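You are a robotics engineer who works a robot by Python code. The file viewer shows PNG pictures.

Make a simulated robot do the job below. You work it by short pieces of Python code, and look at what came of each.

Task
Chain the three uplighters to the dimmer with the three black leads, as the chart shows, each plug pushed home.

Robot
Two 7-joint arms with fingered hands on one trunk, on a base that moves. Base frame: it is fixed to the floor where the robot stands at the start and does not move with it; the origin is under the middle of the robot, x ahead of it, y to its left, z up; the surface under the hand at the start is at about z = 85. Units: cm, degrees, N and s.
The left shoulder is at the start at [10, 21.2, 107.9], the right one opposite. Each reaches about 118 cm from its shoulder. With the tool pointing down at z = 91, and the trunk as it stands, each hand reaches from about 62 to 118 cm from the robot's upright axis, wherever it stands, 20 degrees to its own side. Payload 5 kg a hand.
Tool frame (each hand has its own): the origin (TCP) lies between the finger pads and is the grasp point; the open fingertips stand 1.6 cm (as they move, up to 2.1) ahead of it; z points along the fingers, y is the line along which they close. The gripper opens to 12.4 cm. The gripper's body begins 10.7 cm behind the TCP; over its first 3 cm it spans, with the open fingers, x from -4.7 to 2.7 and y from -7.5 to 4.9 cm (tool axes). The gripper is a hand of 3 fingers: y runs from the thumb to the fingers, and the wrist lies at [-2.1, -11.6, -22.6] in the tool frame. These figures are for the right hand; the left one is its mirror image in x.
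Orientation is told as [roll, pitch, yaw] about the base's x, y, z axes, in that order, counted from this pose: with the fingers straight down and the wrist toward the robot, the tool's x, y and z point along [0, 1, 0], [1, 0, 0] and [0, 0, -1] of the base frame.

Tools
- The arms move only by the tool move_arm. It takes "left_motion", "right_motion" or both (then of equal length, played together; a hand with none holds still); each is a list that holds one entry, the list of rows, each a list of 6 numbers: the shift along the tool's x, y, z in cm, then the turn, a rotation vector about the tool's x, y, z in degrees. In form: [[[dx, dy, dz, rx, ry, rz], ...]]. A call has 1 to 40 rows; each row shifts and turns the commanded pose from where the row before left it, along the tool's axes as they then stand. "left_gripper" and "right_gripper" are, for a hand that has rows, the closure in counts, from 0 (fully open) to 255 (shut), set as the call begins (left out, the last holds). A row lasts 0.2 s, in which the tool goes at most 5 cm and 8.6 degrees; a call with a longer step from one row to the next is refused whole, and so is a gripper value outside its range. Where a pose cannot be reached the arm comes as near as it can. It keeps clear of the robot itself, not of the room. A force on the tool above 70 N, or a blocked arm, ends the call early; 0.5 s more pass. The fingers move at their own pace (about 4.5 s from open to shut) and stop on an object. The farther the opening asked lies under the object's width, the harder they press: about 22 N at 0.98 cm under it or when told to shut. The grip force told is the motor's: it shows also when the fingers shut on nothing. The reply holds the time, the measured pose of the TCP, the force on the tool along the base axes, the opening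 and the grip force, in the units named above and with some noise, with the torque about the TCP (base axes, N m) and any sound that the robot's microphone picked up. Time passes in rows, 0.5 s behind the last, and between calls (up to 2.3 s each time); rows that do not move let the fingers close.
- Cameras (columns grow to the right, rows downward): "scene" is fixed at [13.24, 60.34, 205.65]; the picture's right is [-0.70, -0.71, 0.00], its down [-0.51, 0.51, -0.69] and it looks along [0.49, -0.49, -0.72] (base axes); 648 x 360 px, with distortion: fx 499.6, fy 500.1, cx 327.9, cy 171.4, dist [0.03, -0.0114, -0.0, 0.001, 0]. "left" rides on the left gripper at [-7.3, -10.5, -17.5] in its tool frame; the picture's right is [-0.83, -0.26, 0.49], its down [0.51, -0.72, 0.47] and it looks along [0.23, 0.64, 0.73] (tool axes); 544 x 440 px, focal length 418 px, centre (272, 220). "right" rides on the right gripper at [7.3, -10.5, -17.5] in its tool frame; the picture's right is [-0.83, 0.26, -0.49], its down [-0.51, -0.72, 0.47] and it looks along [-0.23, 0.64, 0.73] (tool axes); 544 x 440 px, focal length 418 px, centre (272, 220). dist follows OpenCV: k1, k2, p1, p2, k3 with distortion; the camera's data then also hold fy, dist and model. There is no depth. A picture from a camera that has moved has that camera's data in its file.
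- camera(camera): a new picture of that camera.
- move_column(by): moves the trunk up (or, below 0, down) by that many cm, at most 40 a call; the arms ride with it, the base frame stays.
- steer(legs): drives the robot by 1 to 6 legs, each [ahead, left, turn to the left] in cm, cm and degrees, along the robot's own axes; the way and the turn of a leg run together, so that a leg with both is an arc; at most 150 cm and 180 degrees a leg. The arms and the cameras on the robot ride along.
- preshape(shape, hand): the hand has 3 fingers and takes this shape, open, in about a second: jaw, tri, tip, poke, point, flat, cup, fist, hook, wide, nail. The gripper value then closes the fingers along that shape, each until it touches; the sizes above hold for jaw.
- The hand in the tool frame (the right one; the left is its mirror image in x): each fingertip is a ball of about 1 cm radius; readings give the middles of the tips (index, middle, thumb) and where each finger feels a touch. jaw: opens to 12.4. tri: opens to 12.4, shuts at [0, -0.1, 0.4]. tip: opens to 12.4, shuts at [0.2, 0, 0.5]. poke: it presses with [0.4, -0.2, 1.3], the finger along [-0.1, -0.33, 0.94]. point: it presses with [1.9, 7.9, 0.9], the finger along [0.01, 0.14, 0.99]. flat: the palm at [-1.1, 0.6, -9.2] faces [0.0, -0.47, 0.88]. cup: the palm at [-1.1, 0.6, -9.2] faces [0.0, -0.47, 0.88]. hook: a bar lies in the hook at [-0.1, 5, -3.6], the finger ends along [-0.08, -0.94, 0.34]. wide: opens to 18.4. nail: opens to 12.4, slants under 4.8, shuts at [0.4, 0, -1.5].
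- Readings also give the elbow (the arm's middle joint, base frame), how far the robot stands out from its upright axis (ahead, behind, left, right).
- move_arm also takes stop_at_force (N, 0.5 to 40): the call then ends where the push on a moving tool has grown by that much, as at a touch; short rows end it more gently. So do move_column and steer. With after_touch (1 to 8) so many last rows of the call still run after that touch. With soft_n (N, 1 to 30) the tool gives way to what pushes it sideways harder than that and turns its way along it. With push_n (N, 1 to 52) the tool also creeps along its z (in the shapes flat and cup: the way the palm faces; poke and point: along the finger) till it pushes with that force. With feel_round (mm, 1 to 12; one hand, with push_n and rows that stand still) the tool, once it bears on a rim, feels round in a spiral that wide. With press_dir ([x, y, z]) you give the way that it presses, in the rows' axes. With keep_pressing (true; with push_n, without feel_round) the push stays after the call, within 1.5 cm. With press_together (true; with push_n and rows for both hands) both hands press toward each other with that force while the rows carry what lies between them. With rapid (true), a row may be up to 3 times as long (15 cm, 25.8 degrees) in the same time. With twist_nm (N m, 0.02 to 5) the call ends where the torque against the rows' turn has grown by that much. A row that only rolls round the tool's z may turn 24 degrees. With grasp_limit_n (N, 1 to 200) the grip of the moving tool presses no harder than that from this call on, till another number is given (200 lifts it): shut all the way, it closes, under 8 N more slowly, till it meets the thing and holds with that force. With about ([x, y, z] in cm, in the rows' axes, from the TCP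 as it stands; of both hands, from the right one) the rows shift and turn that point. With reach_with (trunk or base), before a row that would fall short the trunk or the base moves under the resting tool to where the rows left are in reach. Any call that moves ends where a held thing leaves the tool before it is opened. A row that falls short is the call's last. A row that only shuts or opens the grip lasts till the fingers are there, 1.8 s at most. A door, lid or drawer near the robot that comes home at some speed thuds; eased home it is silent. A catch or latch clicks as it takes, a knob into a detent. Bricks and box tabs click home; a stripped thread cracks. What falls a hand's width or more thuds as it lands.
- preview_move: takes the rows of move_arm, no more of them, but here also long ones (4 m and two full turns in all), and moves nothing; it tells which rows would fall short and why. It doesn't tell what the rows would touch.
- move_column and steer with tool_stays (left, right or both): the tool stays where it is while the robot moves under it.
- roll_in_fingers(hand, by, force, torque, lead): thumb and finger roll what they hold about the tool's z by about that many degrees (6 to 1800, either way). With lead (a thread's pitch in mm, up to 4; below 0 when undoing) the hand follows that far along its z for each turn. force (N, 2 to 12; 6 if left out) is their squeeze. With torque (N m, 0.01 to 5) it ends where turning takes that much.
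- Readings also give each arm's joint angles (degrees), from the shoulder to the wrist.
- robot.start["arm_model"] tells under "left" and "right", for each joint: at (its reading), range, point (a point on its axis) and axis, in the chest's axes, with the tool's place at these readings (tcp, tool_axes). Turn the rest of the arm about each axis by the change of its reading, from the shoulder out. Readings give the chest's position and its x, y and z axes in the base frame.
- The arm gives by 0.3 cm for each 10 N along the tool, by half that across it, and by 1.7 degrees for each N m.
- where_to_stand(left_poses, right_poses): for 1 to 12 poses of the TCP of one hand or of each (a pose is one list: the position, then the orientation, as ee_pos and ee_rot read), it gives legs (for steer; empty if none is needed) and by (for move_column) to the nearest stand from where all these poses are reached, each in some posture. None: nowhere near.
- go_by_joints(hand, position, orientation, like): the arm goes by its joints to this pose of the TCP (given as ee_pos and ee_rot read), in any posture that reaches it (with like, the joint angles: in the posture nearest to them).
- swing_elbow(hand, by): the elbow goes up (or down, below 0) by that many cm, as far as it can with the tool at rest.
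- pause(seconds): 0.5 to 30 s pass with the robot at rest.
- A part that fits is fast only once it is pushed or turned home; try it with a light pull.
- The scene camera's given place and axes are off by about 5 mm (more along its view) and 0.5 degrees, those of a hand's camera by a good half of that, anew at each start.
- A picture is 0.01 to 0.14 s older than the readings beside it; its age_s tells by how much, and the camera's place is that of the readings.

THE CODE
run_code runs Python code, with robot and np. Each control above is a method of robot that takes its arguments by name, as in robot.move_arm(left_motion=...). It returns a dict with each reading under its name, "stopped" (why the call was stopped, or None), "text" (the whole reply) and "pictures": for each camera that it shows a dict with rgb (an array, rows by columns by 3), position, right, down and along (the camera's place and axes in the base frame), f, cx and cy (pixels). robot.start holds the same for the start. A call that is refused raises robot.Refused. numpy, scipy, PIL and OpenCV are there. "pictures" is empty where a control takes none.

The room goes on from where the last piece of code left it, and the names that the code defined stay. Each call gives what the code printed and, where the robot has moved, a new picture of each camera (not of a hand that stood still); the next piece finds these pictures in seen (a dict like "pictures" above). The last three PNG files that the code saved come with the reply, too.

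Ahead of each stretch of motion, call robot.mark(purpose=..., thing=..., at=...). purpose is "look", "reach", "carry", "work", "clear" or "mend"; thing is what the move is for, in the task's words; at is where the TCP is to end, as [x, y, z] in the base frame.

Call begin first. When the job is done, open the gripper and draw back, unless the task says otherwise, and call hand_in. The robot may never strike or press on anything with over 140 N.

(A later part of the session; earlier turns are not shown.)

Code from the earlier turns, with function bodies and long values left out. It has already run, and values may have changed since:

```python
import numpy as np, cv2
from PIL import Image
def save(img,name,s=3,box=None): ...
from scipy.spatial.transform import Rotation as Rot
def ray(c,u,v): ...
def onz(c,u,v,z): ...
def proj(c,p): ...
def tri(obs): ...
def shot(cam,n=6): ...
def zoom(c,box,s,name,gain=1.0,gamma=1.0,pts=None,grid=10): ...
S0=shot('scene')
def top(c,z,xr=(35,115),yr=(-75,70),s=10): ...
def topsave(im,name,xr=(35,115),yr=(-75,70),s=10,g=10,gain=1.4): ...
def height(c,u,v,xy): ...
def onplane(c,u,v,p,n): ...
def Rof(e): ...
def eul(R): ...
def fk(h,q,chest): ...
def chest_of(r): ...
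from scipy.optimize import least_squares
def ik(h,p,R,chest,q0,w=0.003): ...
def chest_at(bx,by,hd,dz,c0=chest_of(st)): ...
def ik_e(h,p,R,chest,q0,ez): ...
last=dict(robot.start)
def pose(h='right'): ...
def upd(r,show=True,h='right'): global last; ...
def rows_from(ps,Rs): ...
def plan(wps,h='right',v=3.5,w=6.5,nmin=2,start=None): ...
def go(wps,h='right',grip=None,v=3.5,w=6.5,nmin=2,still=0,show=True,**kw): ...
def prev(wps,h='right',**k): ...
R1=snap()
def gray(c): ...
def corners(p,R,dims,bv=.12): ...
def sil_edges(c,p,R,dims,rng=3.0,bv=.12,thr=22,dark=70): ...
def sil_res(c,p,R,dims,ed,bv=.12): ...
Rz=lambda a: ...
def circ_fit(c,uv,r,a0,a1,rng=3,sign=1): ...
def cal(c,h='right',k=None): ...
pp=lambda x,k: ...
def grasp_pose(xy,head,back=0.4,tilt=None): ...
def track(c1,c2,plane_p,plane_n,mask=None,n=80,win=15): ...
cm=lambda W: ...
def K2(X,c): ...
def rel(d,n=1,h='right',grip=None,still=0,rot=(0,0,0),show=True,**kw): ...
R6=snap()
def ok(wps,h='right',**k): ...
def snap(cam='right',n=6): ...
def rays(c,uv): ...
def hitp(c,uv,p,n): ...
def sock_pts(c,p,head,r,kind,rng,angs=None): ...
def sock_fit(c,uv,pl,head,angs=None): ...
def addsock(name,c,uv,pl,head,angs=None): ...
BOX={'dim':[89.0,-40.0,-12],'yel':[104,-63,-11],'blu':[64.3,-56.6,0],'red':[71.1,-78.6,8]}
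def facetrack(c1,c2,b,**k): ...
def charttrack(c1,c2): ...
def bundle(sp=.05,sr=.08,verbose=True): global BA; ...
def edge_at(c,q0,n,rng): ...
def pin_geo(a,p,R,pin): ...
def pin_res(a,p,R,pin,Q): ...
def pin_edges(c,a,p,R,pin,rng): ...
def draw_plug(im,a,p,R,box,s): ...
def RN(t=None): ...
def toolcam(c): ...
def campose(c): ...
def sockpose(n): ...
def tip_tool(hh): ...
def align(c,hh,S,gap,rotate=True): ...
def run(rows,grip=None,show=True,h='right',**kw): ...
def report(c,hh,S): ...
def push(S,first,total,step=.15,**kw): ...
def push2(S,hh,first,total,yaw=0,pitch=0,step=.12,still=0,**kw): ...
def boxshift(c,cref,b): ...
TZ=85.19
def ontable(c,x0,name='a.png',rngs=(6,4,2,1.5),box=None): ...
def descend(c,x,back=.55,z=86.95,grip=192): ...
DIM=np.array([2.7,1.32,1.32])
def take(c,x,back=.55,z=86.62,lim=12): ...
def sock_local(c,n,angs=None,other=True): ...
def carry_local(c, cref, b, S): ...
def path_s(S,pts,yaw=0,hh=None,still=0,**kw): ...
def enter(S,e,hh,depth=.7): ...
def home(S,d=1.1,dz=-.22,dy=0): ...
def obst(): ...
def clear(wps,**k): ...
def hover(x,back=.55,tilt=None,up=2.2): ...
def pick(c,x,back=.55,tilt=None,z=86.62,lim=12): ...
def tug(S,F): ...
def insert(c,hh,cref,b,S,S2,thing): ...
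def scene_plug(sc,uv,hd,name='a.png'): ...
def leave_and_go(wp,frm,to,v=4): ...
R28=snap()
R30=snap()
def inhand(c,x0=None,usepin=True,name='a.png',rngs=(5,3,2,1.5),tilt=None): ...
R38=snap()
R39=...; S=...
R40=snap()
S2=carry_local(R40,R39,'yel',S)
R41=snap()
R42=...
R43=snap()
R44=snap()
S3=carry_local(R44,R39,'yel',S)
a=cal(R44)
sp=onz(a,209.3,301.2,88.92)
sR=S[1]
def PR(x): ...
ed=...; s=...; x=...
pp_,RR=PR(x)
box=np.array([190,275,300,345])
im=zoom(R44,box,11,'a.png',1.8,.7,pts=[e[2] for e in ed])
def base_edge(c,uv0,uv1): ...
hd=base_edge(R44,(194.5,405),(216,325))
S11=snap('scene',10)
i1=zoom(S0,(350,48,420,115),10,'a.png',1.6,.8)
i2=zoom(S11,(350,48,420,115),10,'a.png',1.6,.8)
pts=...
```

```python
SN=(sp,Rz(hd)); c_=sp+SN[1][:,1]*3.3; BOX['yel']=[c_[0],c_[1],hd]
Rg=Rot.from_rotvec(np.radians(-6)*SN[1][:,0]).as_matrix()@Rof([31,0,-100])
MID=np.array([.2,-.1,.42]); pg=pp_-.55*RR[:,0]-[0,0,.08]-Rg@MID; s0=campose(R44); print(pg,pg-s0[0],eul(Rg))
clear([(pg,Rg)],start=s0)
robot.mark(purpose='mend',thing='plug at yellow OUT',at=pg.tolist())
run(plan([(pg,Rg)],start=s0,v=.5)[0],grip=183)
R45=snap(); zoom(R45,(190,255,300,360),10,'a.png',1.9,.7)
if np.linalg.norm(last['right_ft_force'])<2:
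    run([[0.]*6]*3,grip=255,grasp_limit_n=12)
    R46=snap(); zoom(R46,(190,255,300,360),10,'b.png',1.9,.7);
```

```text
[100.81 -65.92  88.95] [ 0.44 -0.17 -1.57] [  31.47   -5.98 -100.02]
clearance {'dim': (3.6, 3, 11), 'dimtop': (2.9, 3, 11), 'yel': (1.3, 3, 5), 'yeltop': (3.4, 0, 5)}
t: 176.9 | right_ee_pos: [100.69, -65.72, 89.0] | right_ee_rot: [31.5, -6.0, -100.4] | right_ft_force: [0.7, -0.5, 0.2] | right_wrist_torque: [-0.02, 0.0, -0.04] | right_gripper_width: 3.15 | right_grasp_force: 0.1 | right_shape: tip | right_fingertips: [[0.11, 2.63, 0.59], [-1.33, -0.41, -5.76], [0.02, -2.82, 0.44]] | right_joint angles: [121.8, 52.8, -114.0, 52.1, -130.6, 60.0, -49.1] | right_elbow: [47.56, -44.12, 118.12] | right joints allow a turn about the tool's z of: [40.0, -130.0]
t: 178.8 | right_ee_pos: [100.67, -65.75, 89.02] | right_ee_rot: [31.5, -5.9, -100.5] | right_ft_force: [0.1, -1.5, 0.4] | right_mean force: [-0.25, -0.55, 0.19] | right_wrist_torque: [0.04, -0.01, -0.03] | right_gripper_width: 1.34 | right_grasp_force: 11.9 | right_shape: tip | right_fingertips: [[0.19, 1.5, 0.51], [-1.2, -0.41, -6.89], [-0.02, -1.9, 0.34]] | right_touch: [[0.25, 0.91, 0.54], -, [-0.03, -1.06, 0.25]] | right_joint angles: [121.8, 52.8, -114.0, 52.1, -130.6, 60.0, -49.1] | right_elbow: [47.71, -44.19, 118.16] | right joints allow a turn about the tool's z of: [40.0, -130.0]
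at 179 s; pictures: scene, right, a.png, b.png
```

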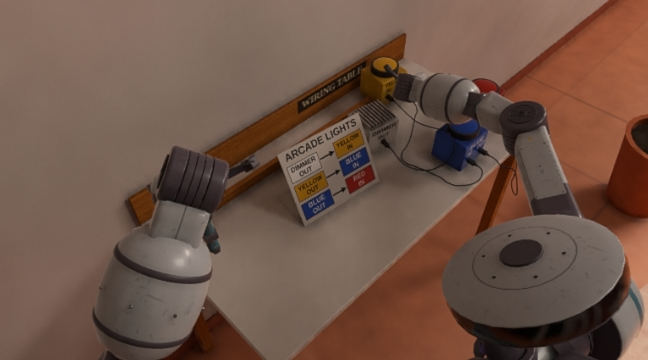

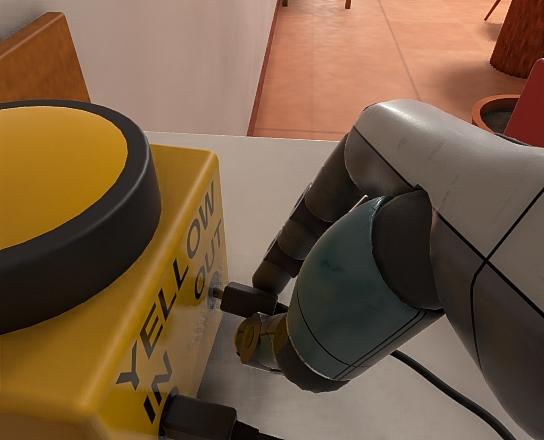

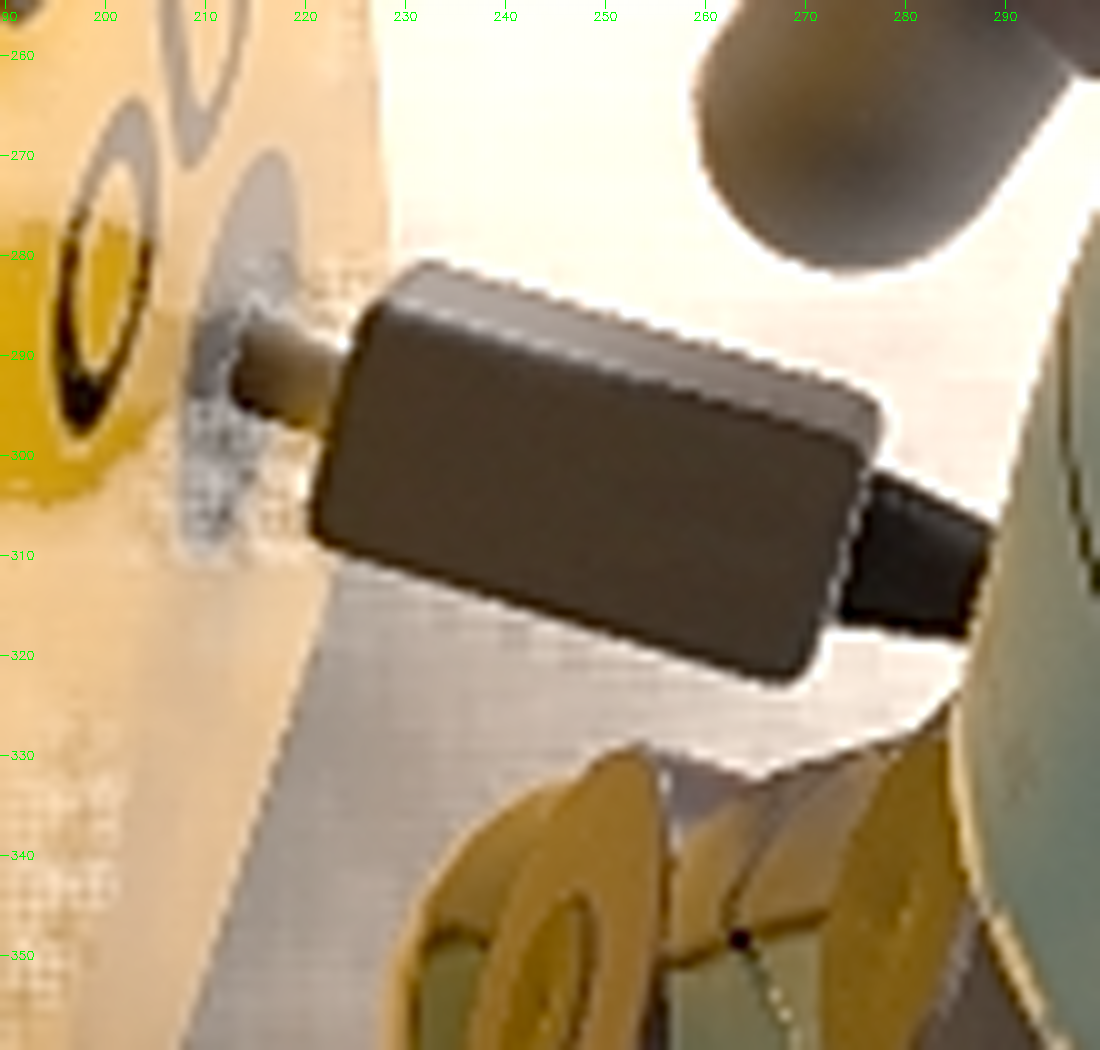

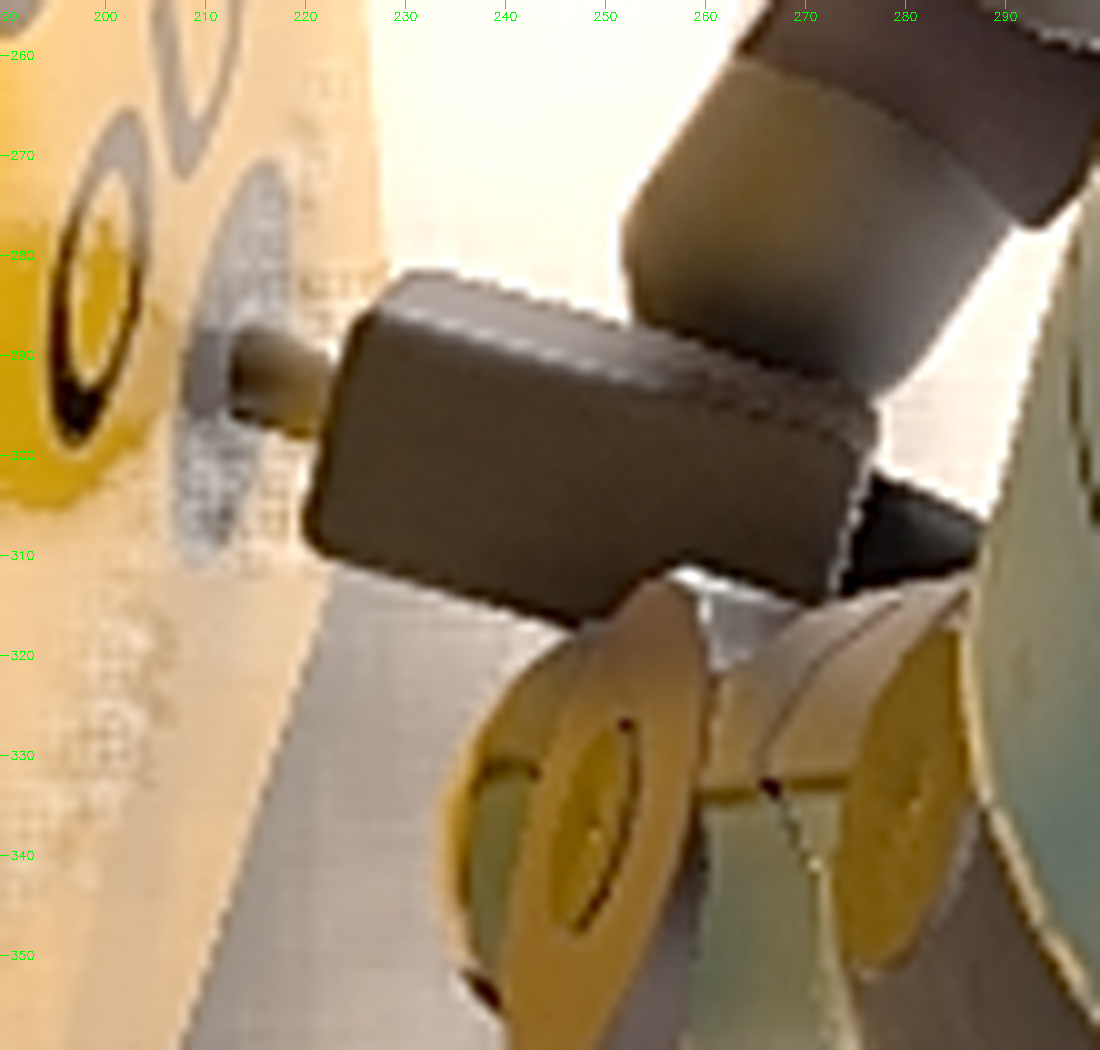

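```python
robot.mark(purpose='work',thing='plug into yellow OUT',at=[101.6,-66.1,89.2])
F=path_s(SN,[[.08,-.1,.06],[.2,-.2,.12],[.4,-.22,.12],[.6,-.22,.1]],yaw=2,still=2,grip=255,grasp_limit_n=17)
R47=snap(); zoom(R47,(190,255,300,360),10,'a.png',1.9,.7)
if 'snap' not in last['text'] and np.abs(F[1:]).max()<2.5 and last['right_grasp_force']>12:
    F=path_s(SN,[[.14*i,0,-.01*i] for i in range(1,7)],still=2)
    R48=snap(); zoom(R48,(190,255,300,360),10,'b.png',1.9,.7);
```

```text
t: 180.2 | right_ee_pos: [100.91, -66.22, 89.04] | right_ee_rot: [31.3, -6.0, -98.5] | right_ft_force: [-10.0, -1.2, -0.6] | right_mean force: [-9.69, -1.31, -0.29] | right_wrist_torque: [-0.03, 0.0, -0.09] | right_gripper_width: 1.2 | right_grasp_force: 16.8 | right_shape: tip | right_fingertips: [[0.25, 1.54, 0.61], [-1.18, -0.3, -7.0], [-0.24, -1.9, 0.32]] | right_touch: [[0.18, 0.92, 0.38], -, [-0.09, -1.12, 0.28]] | right_joint angles: [121.6, 53.0, -113.8, 51.4, -130.3, 58.1, -51.4] | right_elbow: [47.67, -44.14, 118.16] | right joints allow a turn about the tool's z of: [40.0, -130.0]
   force (in,left,up) [-9.52 -2.24 -0.29]
t: 182.2 | right_ee_pos: [101.85, -66.14, 89.11] | right_ee_rot: [31.4, -6.0, -98.3] | right_ft_force: [-6.0, -1.2, 0.3] | right_mean force: [-7.49, -1.05, -0.05] | right_wrist_torque: [0.0, 0.08, 0.01] | right_gripper_width: 1.21 | right_grasp_force: 16.9 | right_shape: tip | right_fingertips: [[0.26, 1.49, 0.49], [-1.18, -0.3, -7.0], [0.03, -1.85, 0.33]] | right_touch: [[0.35, 0.9, 0.44], -, [0.0, -1.11, 0.47]] | right_joint angles: [121.0, 51.5, -113.4, 48.5, -129.4, 57.1, -52.6] | right_elbow: [48.27, -43.66, 117.88] | right joints allow a turn about the tool's z of: [30.0, -120.0]
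   force (in,left,up) [-7.35 -1.77 -0.05]
at 182 s; pictures: scene, right, a.png, b.png
```

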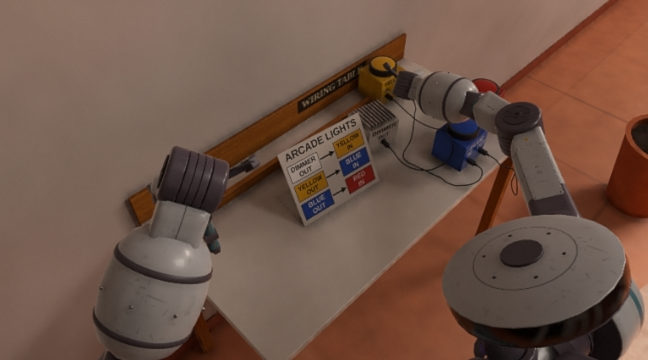

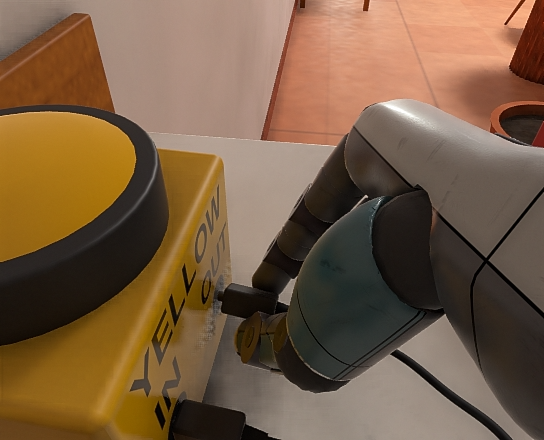

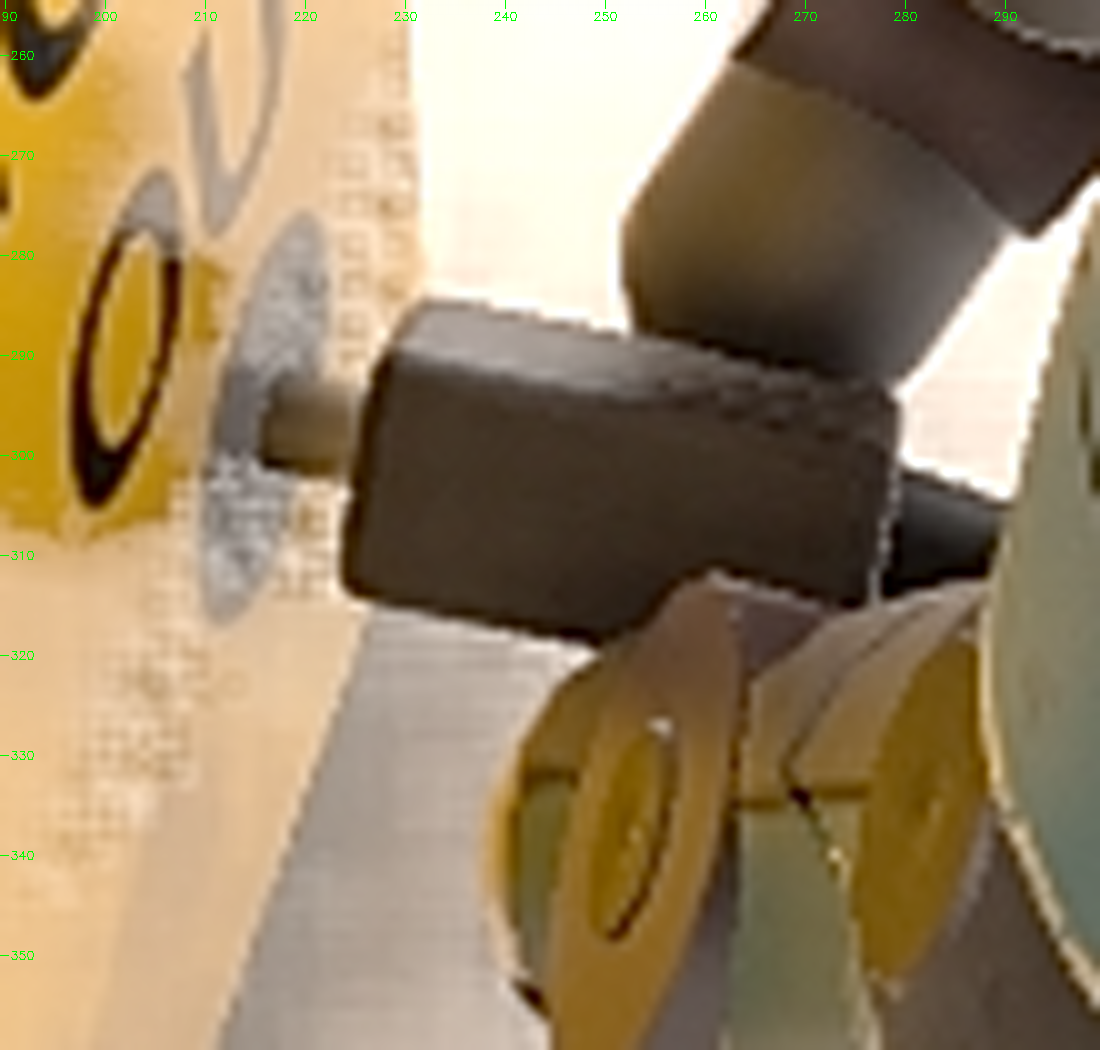

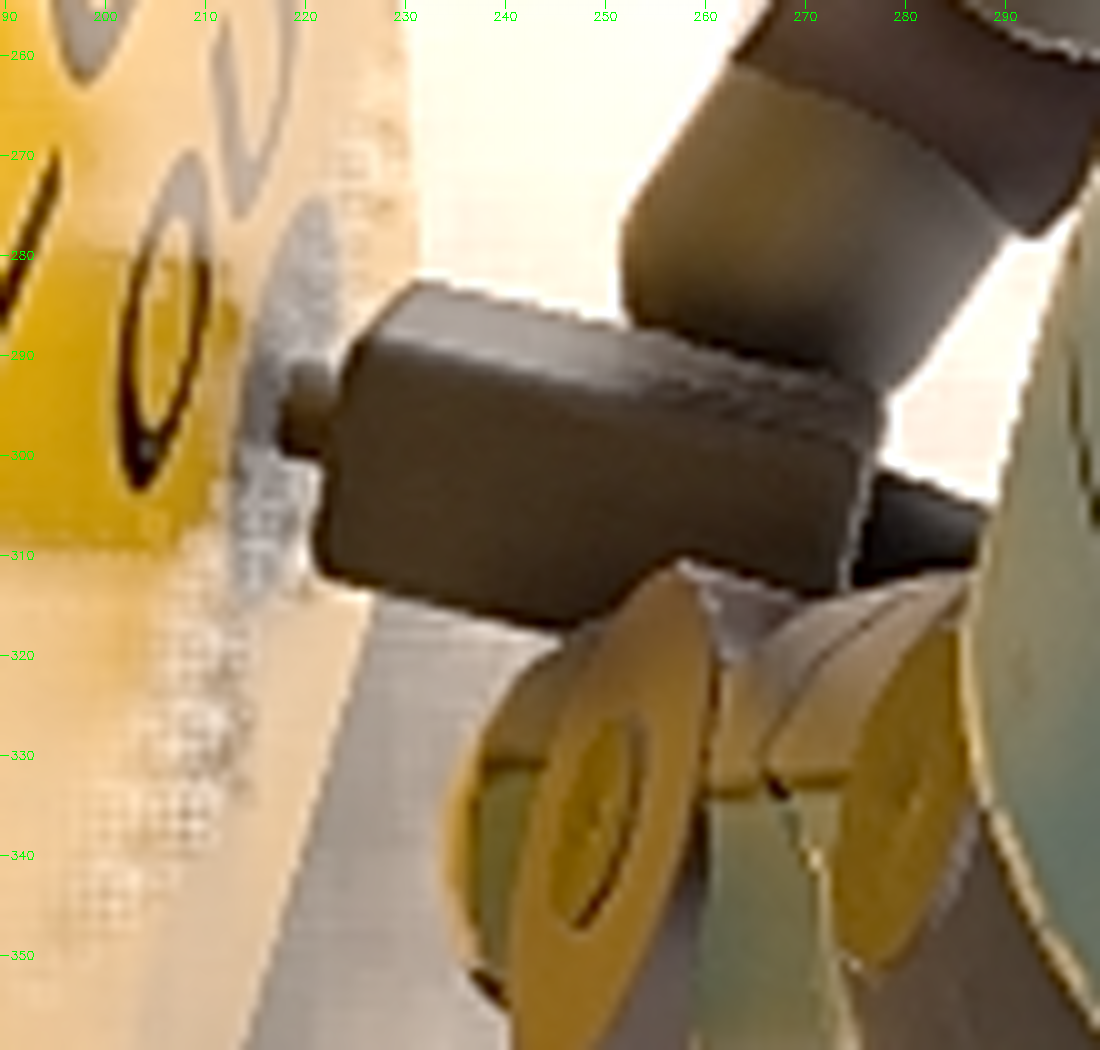

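```python
hd2=base_edge(R48,(203,398),(225,320)); a=cal(R48); sp=onz(a,217.7,294.8,88.92); sR=Rz(hd2); print(sp)
c0=np.array([103.65,-62.95,0])+Rz(-8.63)[:,0]*6; c1=sp+sR[:,1]*3.3+sR[:,0]*6; print('lamp moved',(c1-c0)[:2],hd2+8.63)
print('back board',onz(cal(R39),62,112,TZ),onz(cal(R6),116,22,TZ),'lamp back',(c1+sR@[6,6.3,0])[0],(c1+sR@[6,-6.3,0])[0])
x=np.array([.4,0,0,40,0,-2.])
for rng in (4,3,2,1.5):
    ed=[e for e in sil_edges(a,*PR(x),DIM,rng=rng,thr=15,dark=110) if e[2][0]<246]
    def f(x):
        p,R=PR(x); uv=proj(a,corners(p,R,DIM,.035)); t=uv[3]-uv[7]; t/=np.linalg.norm(t); n=np.array([t[1],-t[0]])
        return np.r_[sil_res(a,p,R,DIM,ed)/.5,(np.array([[227,288.3],[268,297.7]])-uv[7])@n/.5,x[1:3]/.06,x[4]/3]
    x=least_squares(f,x,loss='soft_l1').x
print(x,len(ed))
```

```text
heading -2.563867678785375 x at y=-63 104.94671869582157 [-62.81 -67.73]
[104.73 -66.79  88.92]
lamp moved [1.29 0.08] 6.066132321214626
back board [119.33 -88.11  85.19] [119.09 -87.93  85.19] lamp back 117.14830994052062 116.58467413590056
[ 0.42  0.04  0.03 32.13 -2.21 -4.4 ] 58
at 182 s; pictures: none, as the robot has not moved
```

```python
SN=(sp,sR); c_=sp+sR[:,1]*3.3; BOX['yel']=[c_[0],c_[1],hd2]
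p,R=pose(); R2_=Rz(2)@R
pts=[[0,-.12,.03],[0,-.22,.05],[.05,-.24,.05],[.65,-.33,0],[1.0,-.36,-.03]]
r=run(rows_from([p]+[p+sR@np.array(q) for q in pts],[R,Rz(1)@R]+[R2_]*4)+[[0.]*6]*2); F=sR.T@np.array(r['right_mean force']); print(F)
R49=snap(); zoom(R49,(190,255,300,360),10,'a.png',1.9,.7);
```

```text
t: 186.0 | right_ee_pos: [102.66, -66.74, 89.02] | right_ee_rot: [31.0, -6.0, -96.4] | right_ft_force: [-11.0, 1.9, 1.2] | right_mean force: [-10.5, 1.79, 0.56] | right_wrist_torque: [-0.01, 0.04, 0.01] | right_gripper_width: 1.32 | right_grasp_force: 17.2 | right_shape: tip | right_fingertips: [[0.28, 1.43, 0.44], [-1.18, -0.3, -7.0], [-0.16, -1.87, 0.31]] | right_touch: [[0.28, 0.85, 0.32], -, [-0.06, -1.21, 0.44]] | right_joint angles: [120.2, 50.6, -112.9, 45.9, -128.2, 54.6, -55.7] | right_elbow: [48.92, -42.98, 117.29] | right joints allow a turn about the tool's z of: [30.0, -110.0]
[-10.57   1.32   0.56]
at 186 s; pictures: scene, right, a.png
```

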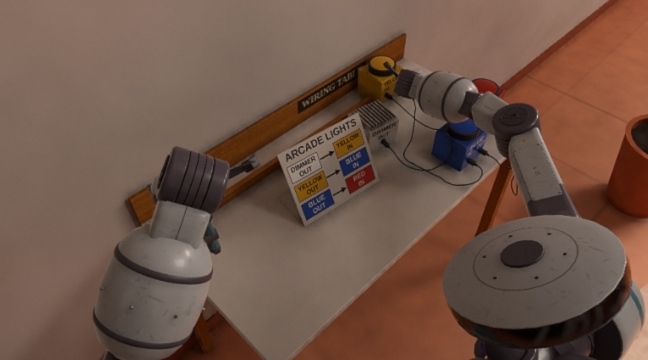

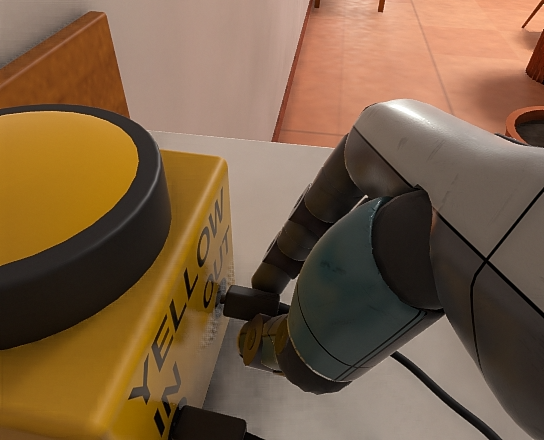

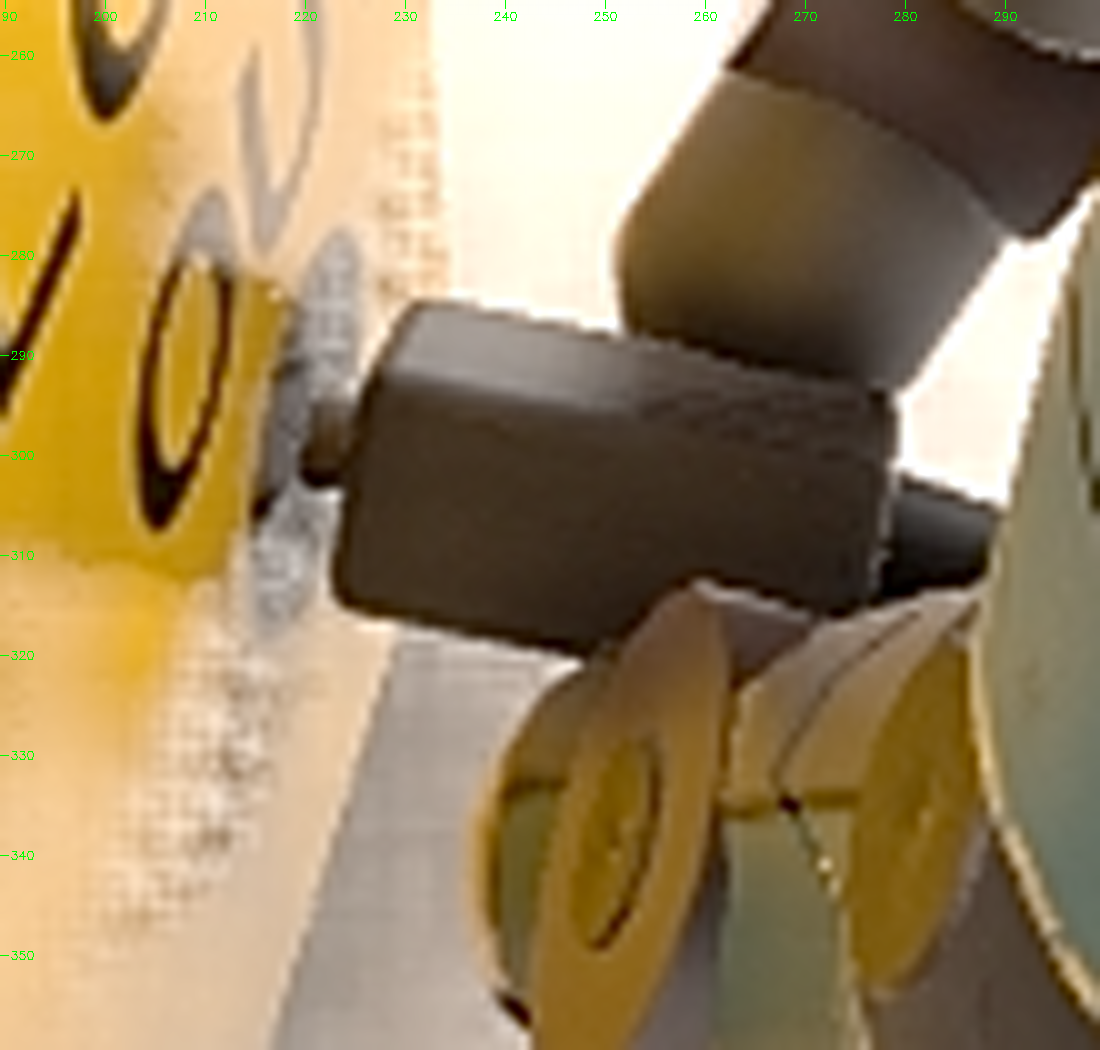

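```python
def lamp_state(c,e0,e1,uv):
    h=base_edge(c,e0,e1); s_=onz(cal(c),*uv,88.92); R=Rz(h); c1=s_+R@[6,3.3,0]
    print('socket',s_,'lamp moved',(c1-c0)[:2],round(h+8.63,1),'back corners x',(c1+R@[6,6.3,0])[0].round(2),(c1+R@[6,-6.3,0])[0].round(2)); return s_,R
SN=lamp_state(R49,(206,400),(228,323),(220.4,298.2))
# back board: foot line and top edge
print('foot',onz(cal(R39),62,112,TZ),onz(cal(R38),34,155,TZ),onz(cal(R28),15,91,TZ),onz(cal(R28),540,45.5,TZ),onz(cal(R1),192,32,TZ))
print('top corner',tri([(cal(R49),105.5,15),(cal(R44),45,3),(cal(S0,'scene'),405.6,34.5)]))
zoom(R49,(0,0,160,150),7,'a.png',1.6,.8);
```

```text
heading -1.6702640194852585 x at y=-63 105.35974678520927 [-63.02 -67.79]
socket [105.18 -66.82  88.92] lamp moved [1.69 0.16] 7.0 back corners x 117.46 117.09
foot [119.33 -88.11  85.19] [119.63 -88.31  85.19] [118.12  35.5   85.19] [118.51 -23.56  85.19] [118.21  35.32  85.19]
top corner (array([119.59, -87.76,  96.09]), array([0.09, 0.18, 0.09]))
at 186 s; pictures: a.png
```

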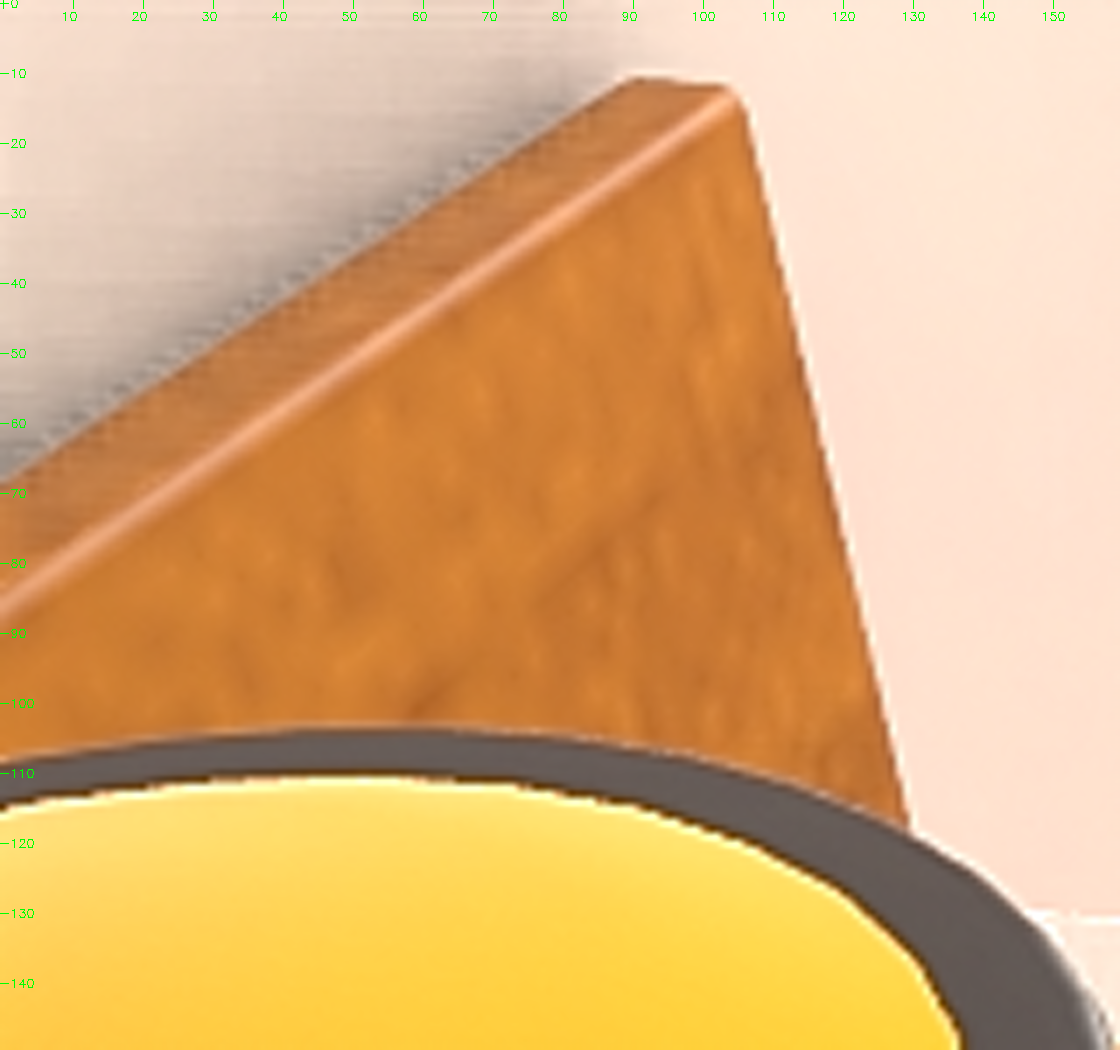

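```python
F=path_s(SN,[[.2*i,.012*i,-.005*i] for i in range(1,11)],yaw=1,still=2)
R50=snap(); zoom(R50,(190,255,300,410),8,'a.png',1.9,.7);
```

```text
t: 188.5 | right_ee_pos: [104.49, -66.63, 88.93] | right_ee_rot: [31.1, -5.9, -95.5] | right_ft_force: [-10.3, -3.0, 0.0] | right_mean force: [-10.66, -2.95, -0.02] | right_wrist_torque: [0.04, 0.02, 0.0] | right_gripper_width: 1.07 | right_grasp_force: 17.5 | right_shape: tip | right_fingertips: [[0.29, 1.4, 0.62], [-1.18, -0.3, -7.0], [0.06, -1.55, 0.19]] | right_touch: [[0.3, 0.83, 0.28], -, [0.1, -0.7, 0.45]] | right_joint angles: [118.6, 47.2, -111.7, 39.1, -125.9, 52.1, -59.6] | right_elbow: [50.75, -40.87, 116.45] | right joints allow a turn about the tool's z of: [20.0, -100.0] | heard: snap
   force (in,left,up) [-10.57  -3.26  -0.02]
at 189 s; pictures: scene, right, a.png
```

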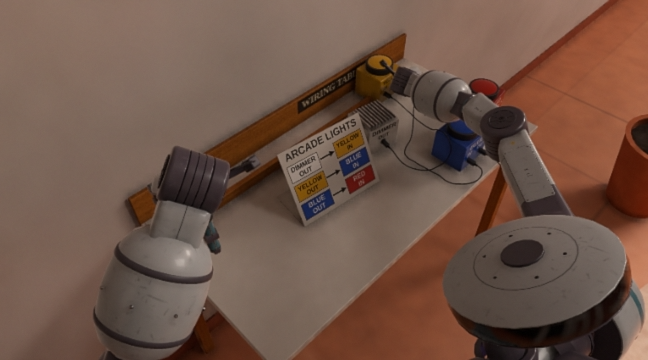

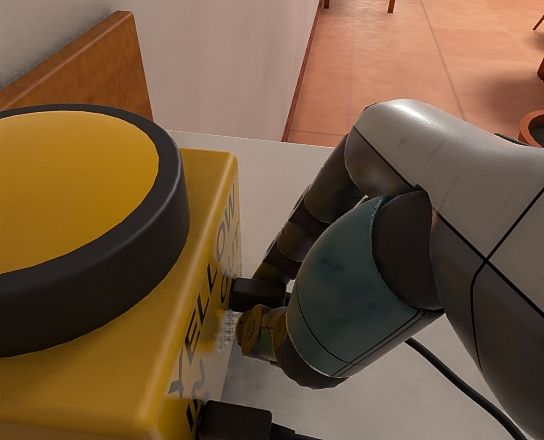

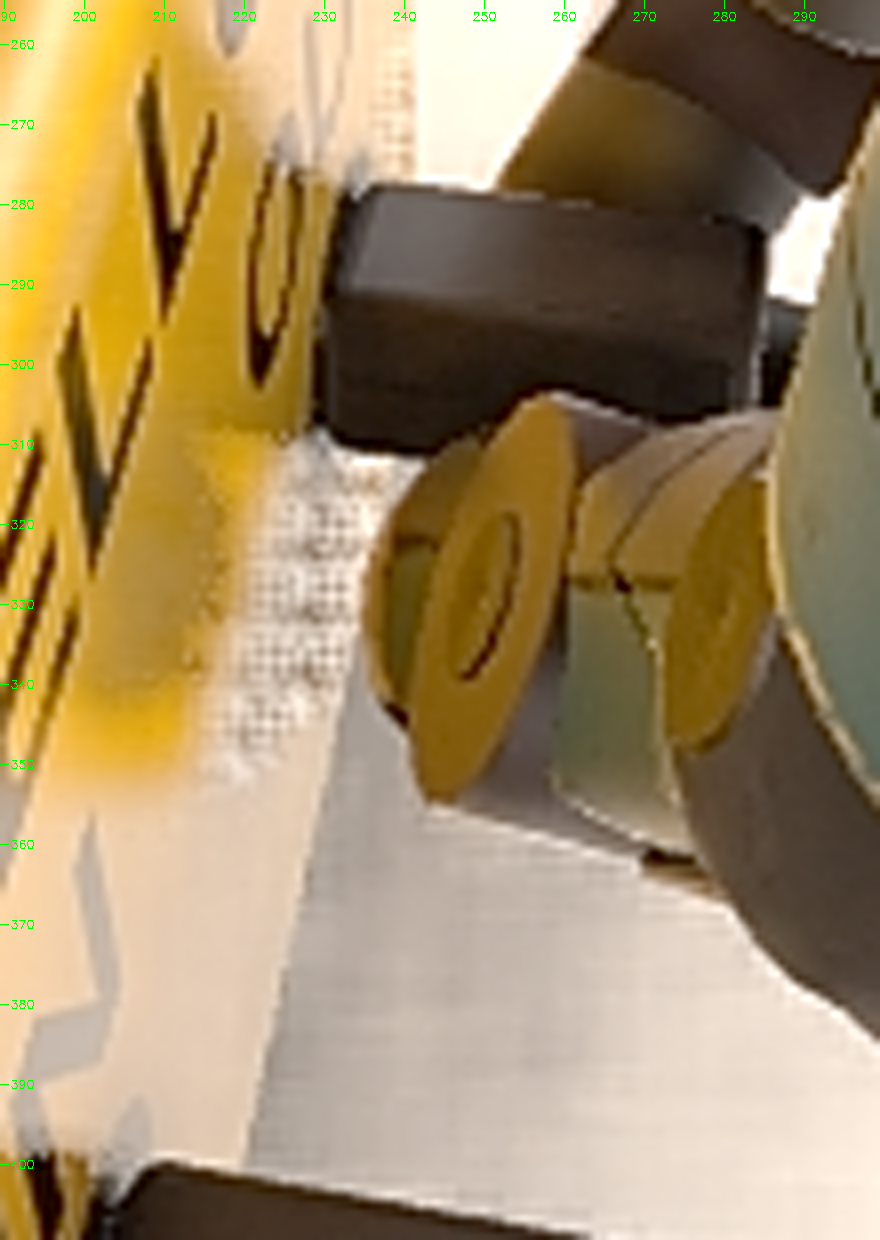

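```python
F=path_s(SN,[[-.2*i,-.075*i,0] for i in range(1,5)],still=2)
R51=snap(); zoom(R51,(190,255,300,410),8,'a.png',1.9,.7); base_edge(R50,(220.5,398),(233.5,338));
```

```text
t: 189.8 | right_ee_pos: [104.28, -66.76, 88.83] | right_ee_rot: [31.2, -5.9, -95.2] | right_ft_force: [-0.3, -1.4, -0.2] | right_mean force: [-0.19, -1.98, -0.05] | right_wrist_torque: [0.07, 0.02, 0.03] | right_gripper_width: 1.25 | right_grasp_force: 17.0 | right_shape: tip | right_fingertips: [[0.39, 1.42, 0.46], [-1.18, -0.3, -7.0], [0.25, -1.66, 0.27]] | right_touch: [[0.47, 0.64, 0.27], -, [0.3, -0.82, 0.54]] | right_joint angles: [118.9, 48.2, -111.8, 40.7, -126.4, 52.2, -59.0] | right_elbow: [50.35, -41.47, 116.49] | right joints allow a turn about the tool's z of: [20.0, -110.0]
   force (in,left,up) [-0.13 -1.98 -0.05]
heading 2.8772742222274332 x at y=-63 106.34581346960663 [-63.05 -66.63]
at 190 s; pictures: scene, a.png
```

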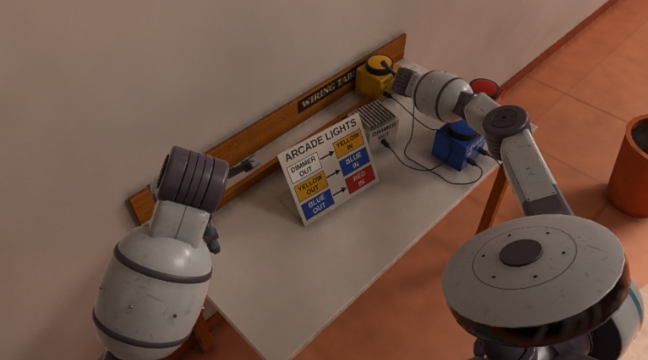

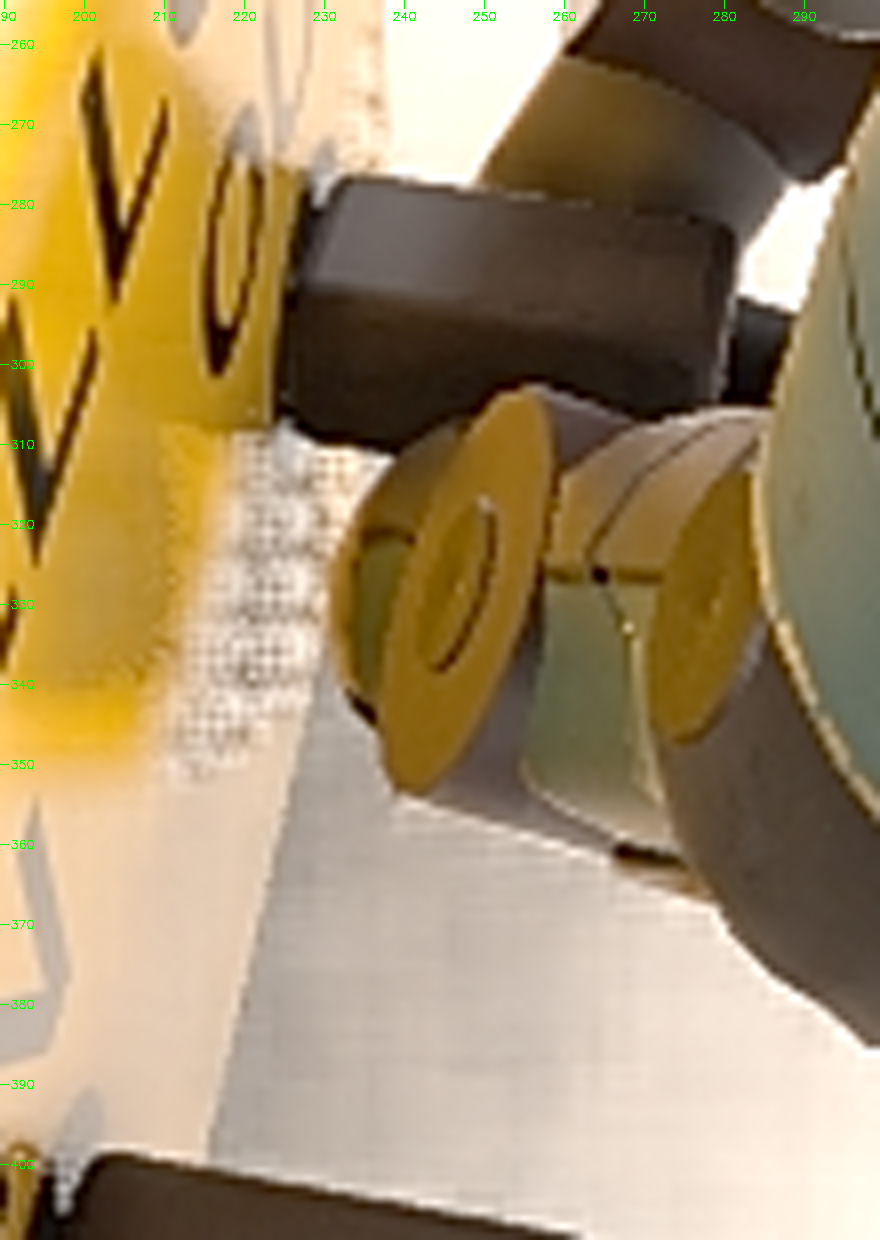

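```python
F=path_s(SN,[[-.12,-.08,0],[-.24,-.16,0]],still=2)
R52=snap(); zoom(R52,(190,255,300,345),10,'b.png',1.9,.7)
if F[0]>2:
    p,R=pose(); robot.mark(purpose='clear',thing='plug in yellow OUT',at=[80,-45,112])
    run([[0.]*6],grip=183)
    go([(p+[-1,0,4],None),(p+[-6,3,10],[31,0,-97])],v=3)
    R53=snap(); zoom(R53,(80,250,280,440),7,'a.png',1.8,.7);
```

```text
t: 190.9 | right_ee_pos: [104.29, -66.82, 88.91] | right_ee_rot: [31.2, -5.9, -95.2] | right_ft_force: [5.6, -0.9, -0.4] | right_mean force: [3.99, -0.58, -0.25] | right_wrist_torque: [0.01, -0.02, 0.01] | right_gripper_width: 1.2 | right_grasp_force: 16.7 | right_shape: tip | right_fingertips: [[0.3, 1.23, 0.48], [-1.18, -0.3, -7.0], [0.37, -1.74, 0.24]] | right_touch: [[0.39, 0.53, 0.32], -, [0.35, -0.84, 0.47]] | right_joint angles: [119.0, 48.4, -111.8, 41.1, -126.6, 52.1, -58.9] | right_elbow: [50.14, -41.92, 116.74] | right joints allow a turn about the tool's z of: [20.0, -110.0]
   force (in,left,up) [ 4.01 -0.46 -0.25]
t: 193.4 | right_ee_pos: [104.46, -66.86, 88.92] | right_ee_rot: [31.2, -6.0, -95.3] | right_ft_force: [-0.9, -0.4, -0.3] | right_mean force: [0.29, -0.34, 0.18] | right_wrist_torque: [-0.04, 0.01, 0.0] | right_gripper_width: 3.65 | right_grasp_force: 0.0 | right_shape: tip | right_fingertips: [[0.06, 2.74, 0.51], [-1.24, -0.42, -5.78], [0.0, -2.89, 0.28]] | right_joint angles: [118.9, 48.0, -111.8, 40.5, -126.5, 52.1, -59.0] | right_elbow: [50.51, -41.63, 116.65] | right joints allow a turn about the tool's z of: [20.0, -110.0]
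t: 195.2 | right_ee_pos: [97.82, -63.84, 98.97] | right_ee_rot: [31.5, -0.2, -96.9] | right_ft_force: [-0.6, -0.6, -0.1] | right_wrist_torque: [-0.02, 0.03, 0.01] | right_gripper_width: 3.65 | right_grasp_force: 0.1 | right_shape: tip | right_fingertips: [[0.06, 2.74, 0.51], [-1.32, -0.41, -5.69], [0.0, -2.89, 0.28]] | right_joint angles: [130.5, 61.4, -109.4, 64.7, -127.3, 66.0, -57.0] | right_elbow: [41.59, -48.48, 122.26] | right joints allow a turn about the tool's z of: [60.0, -80.0]
at 195 s; pictures: scene, right, b.png, a.png
```

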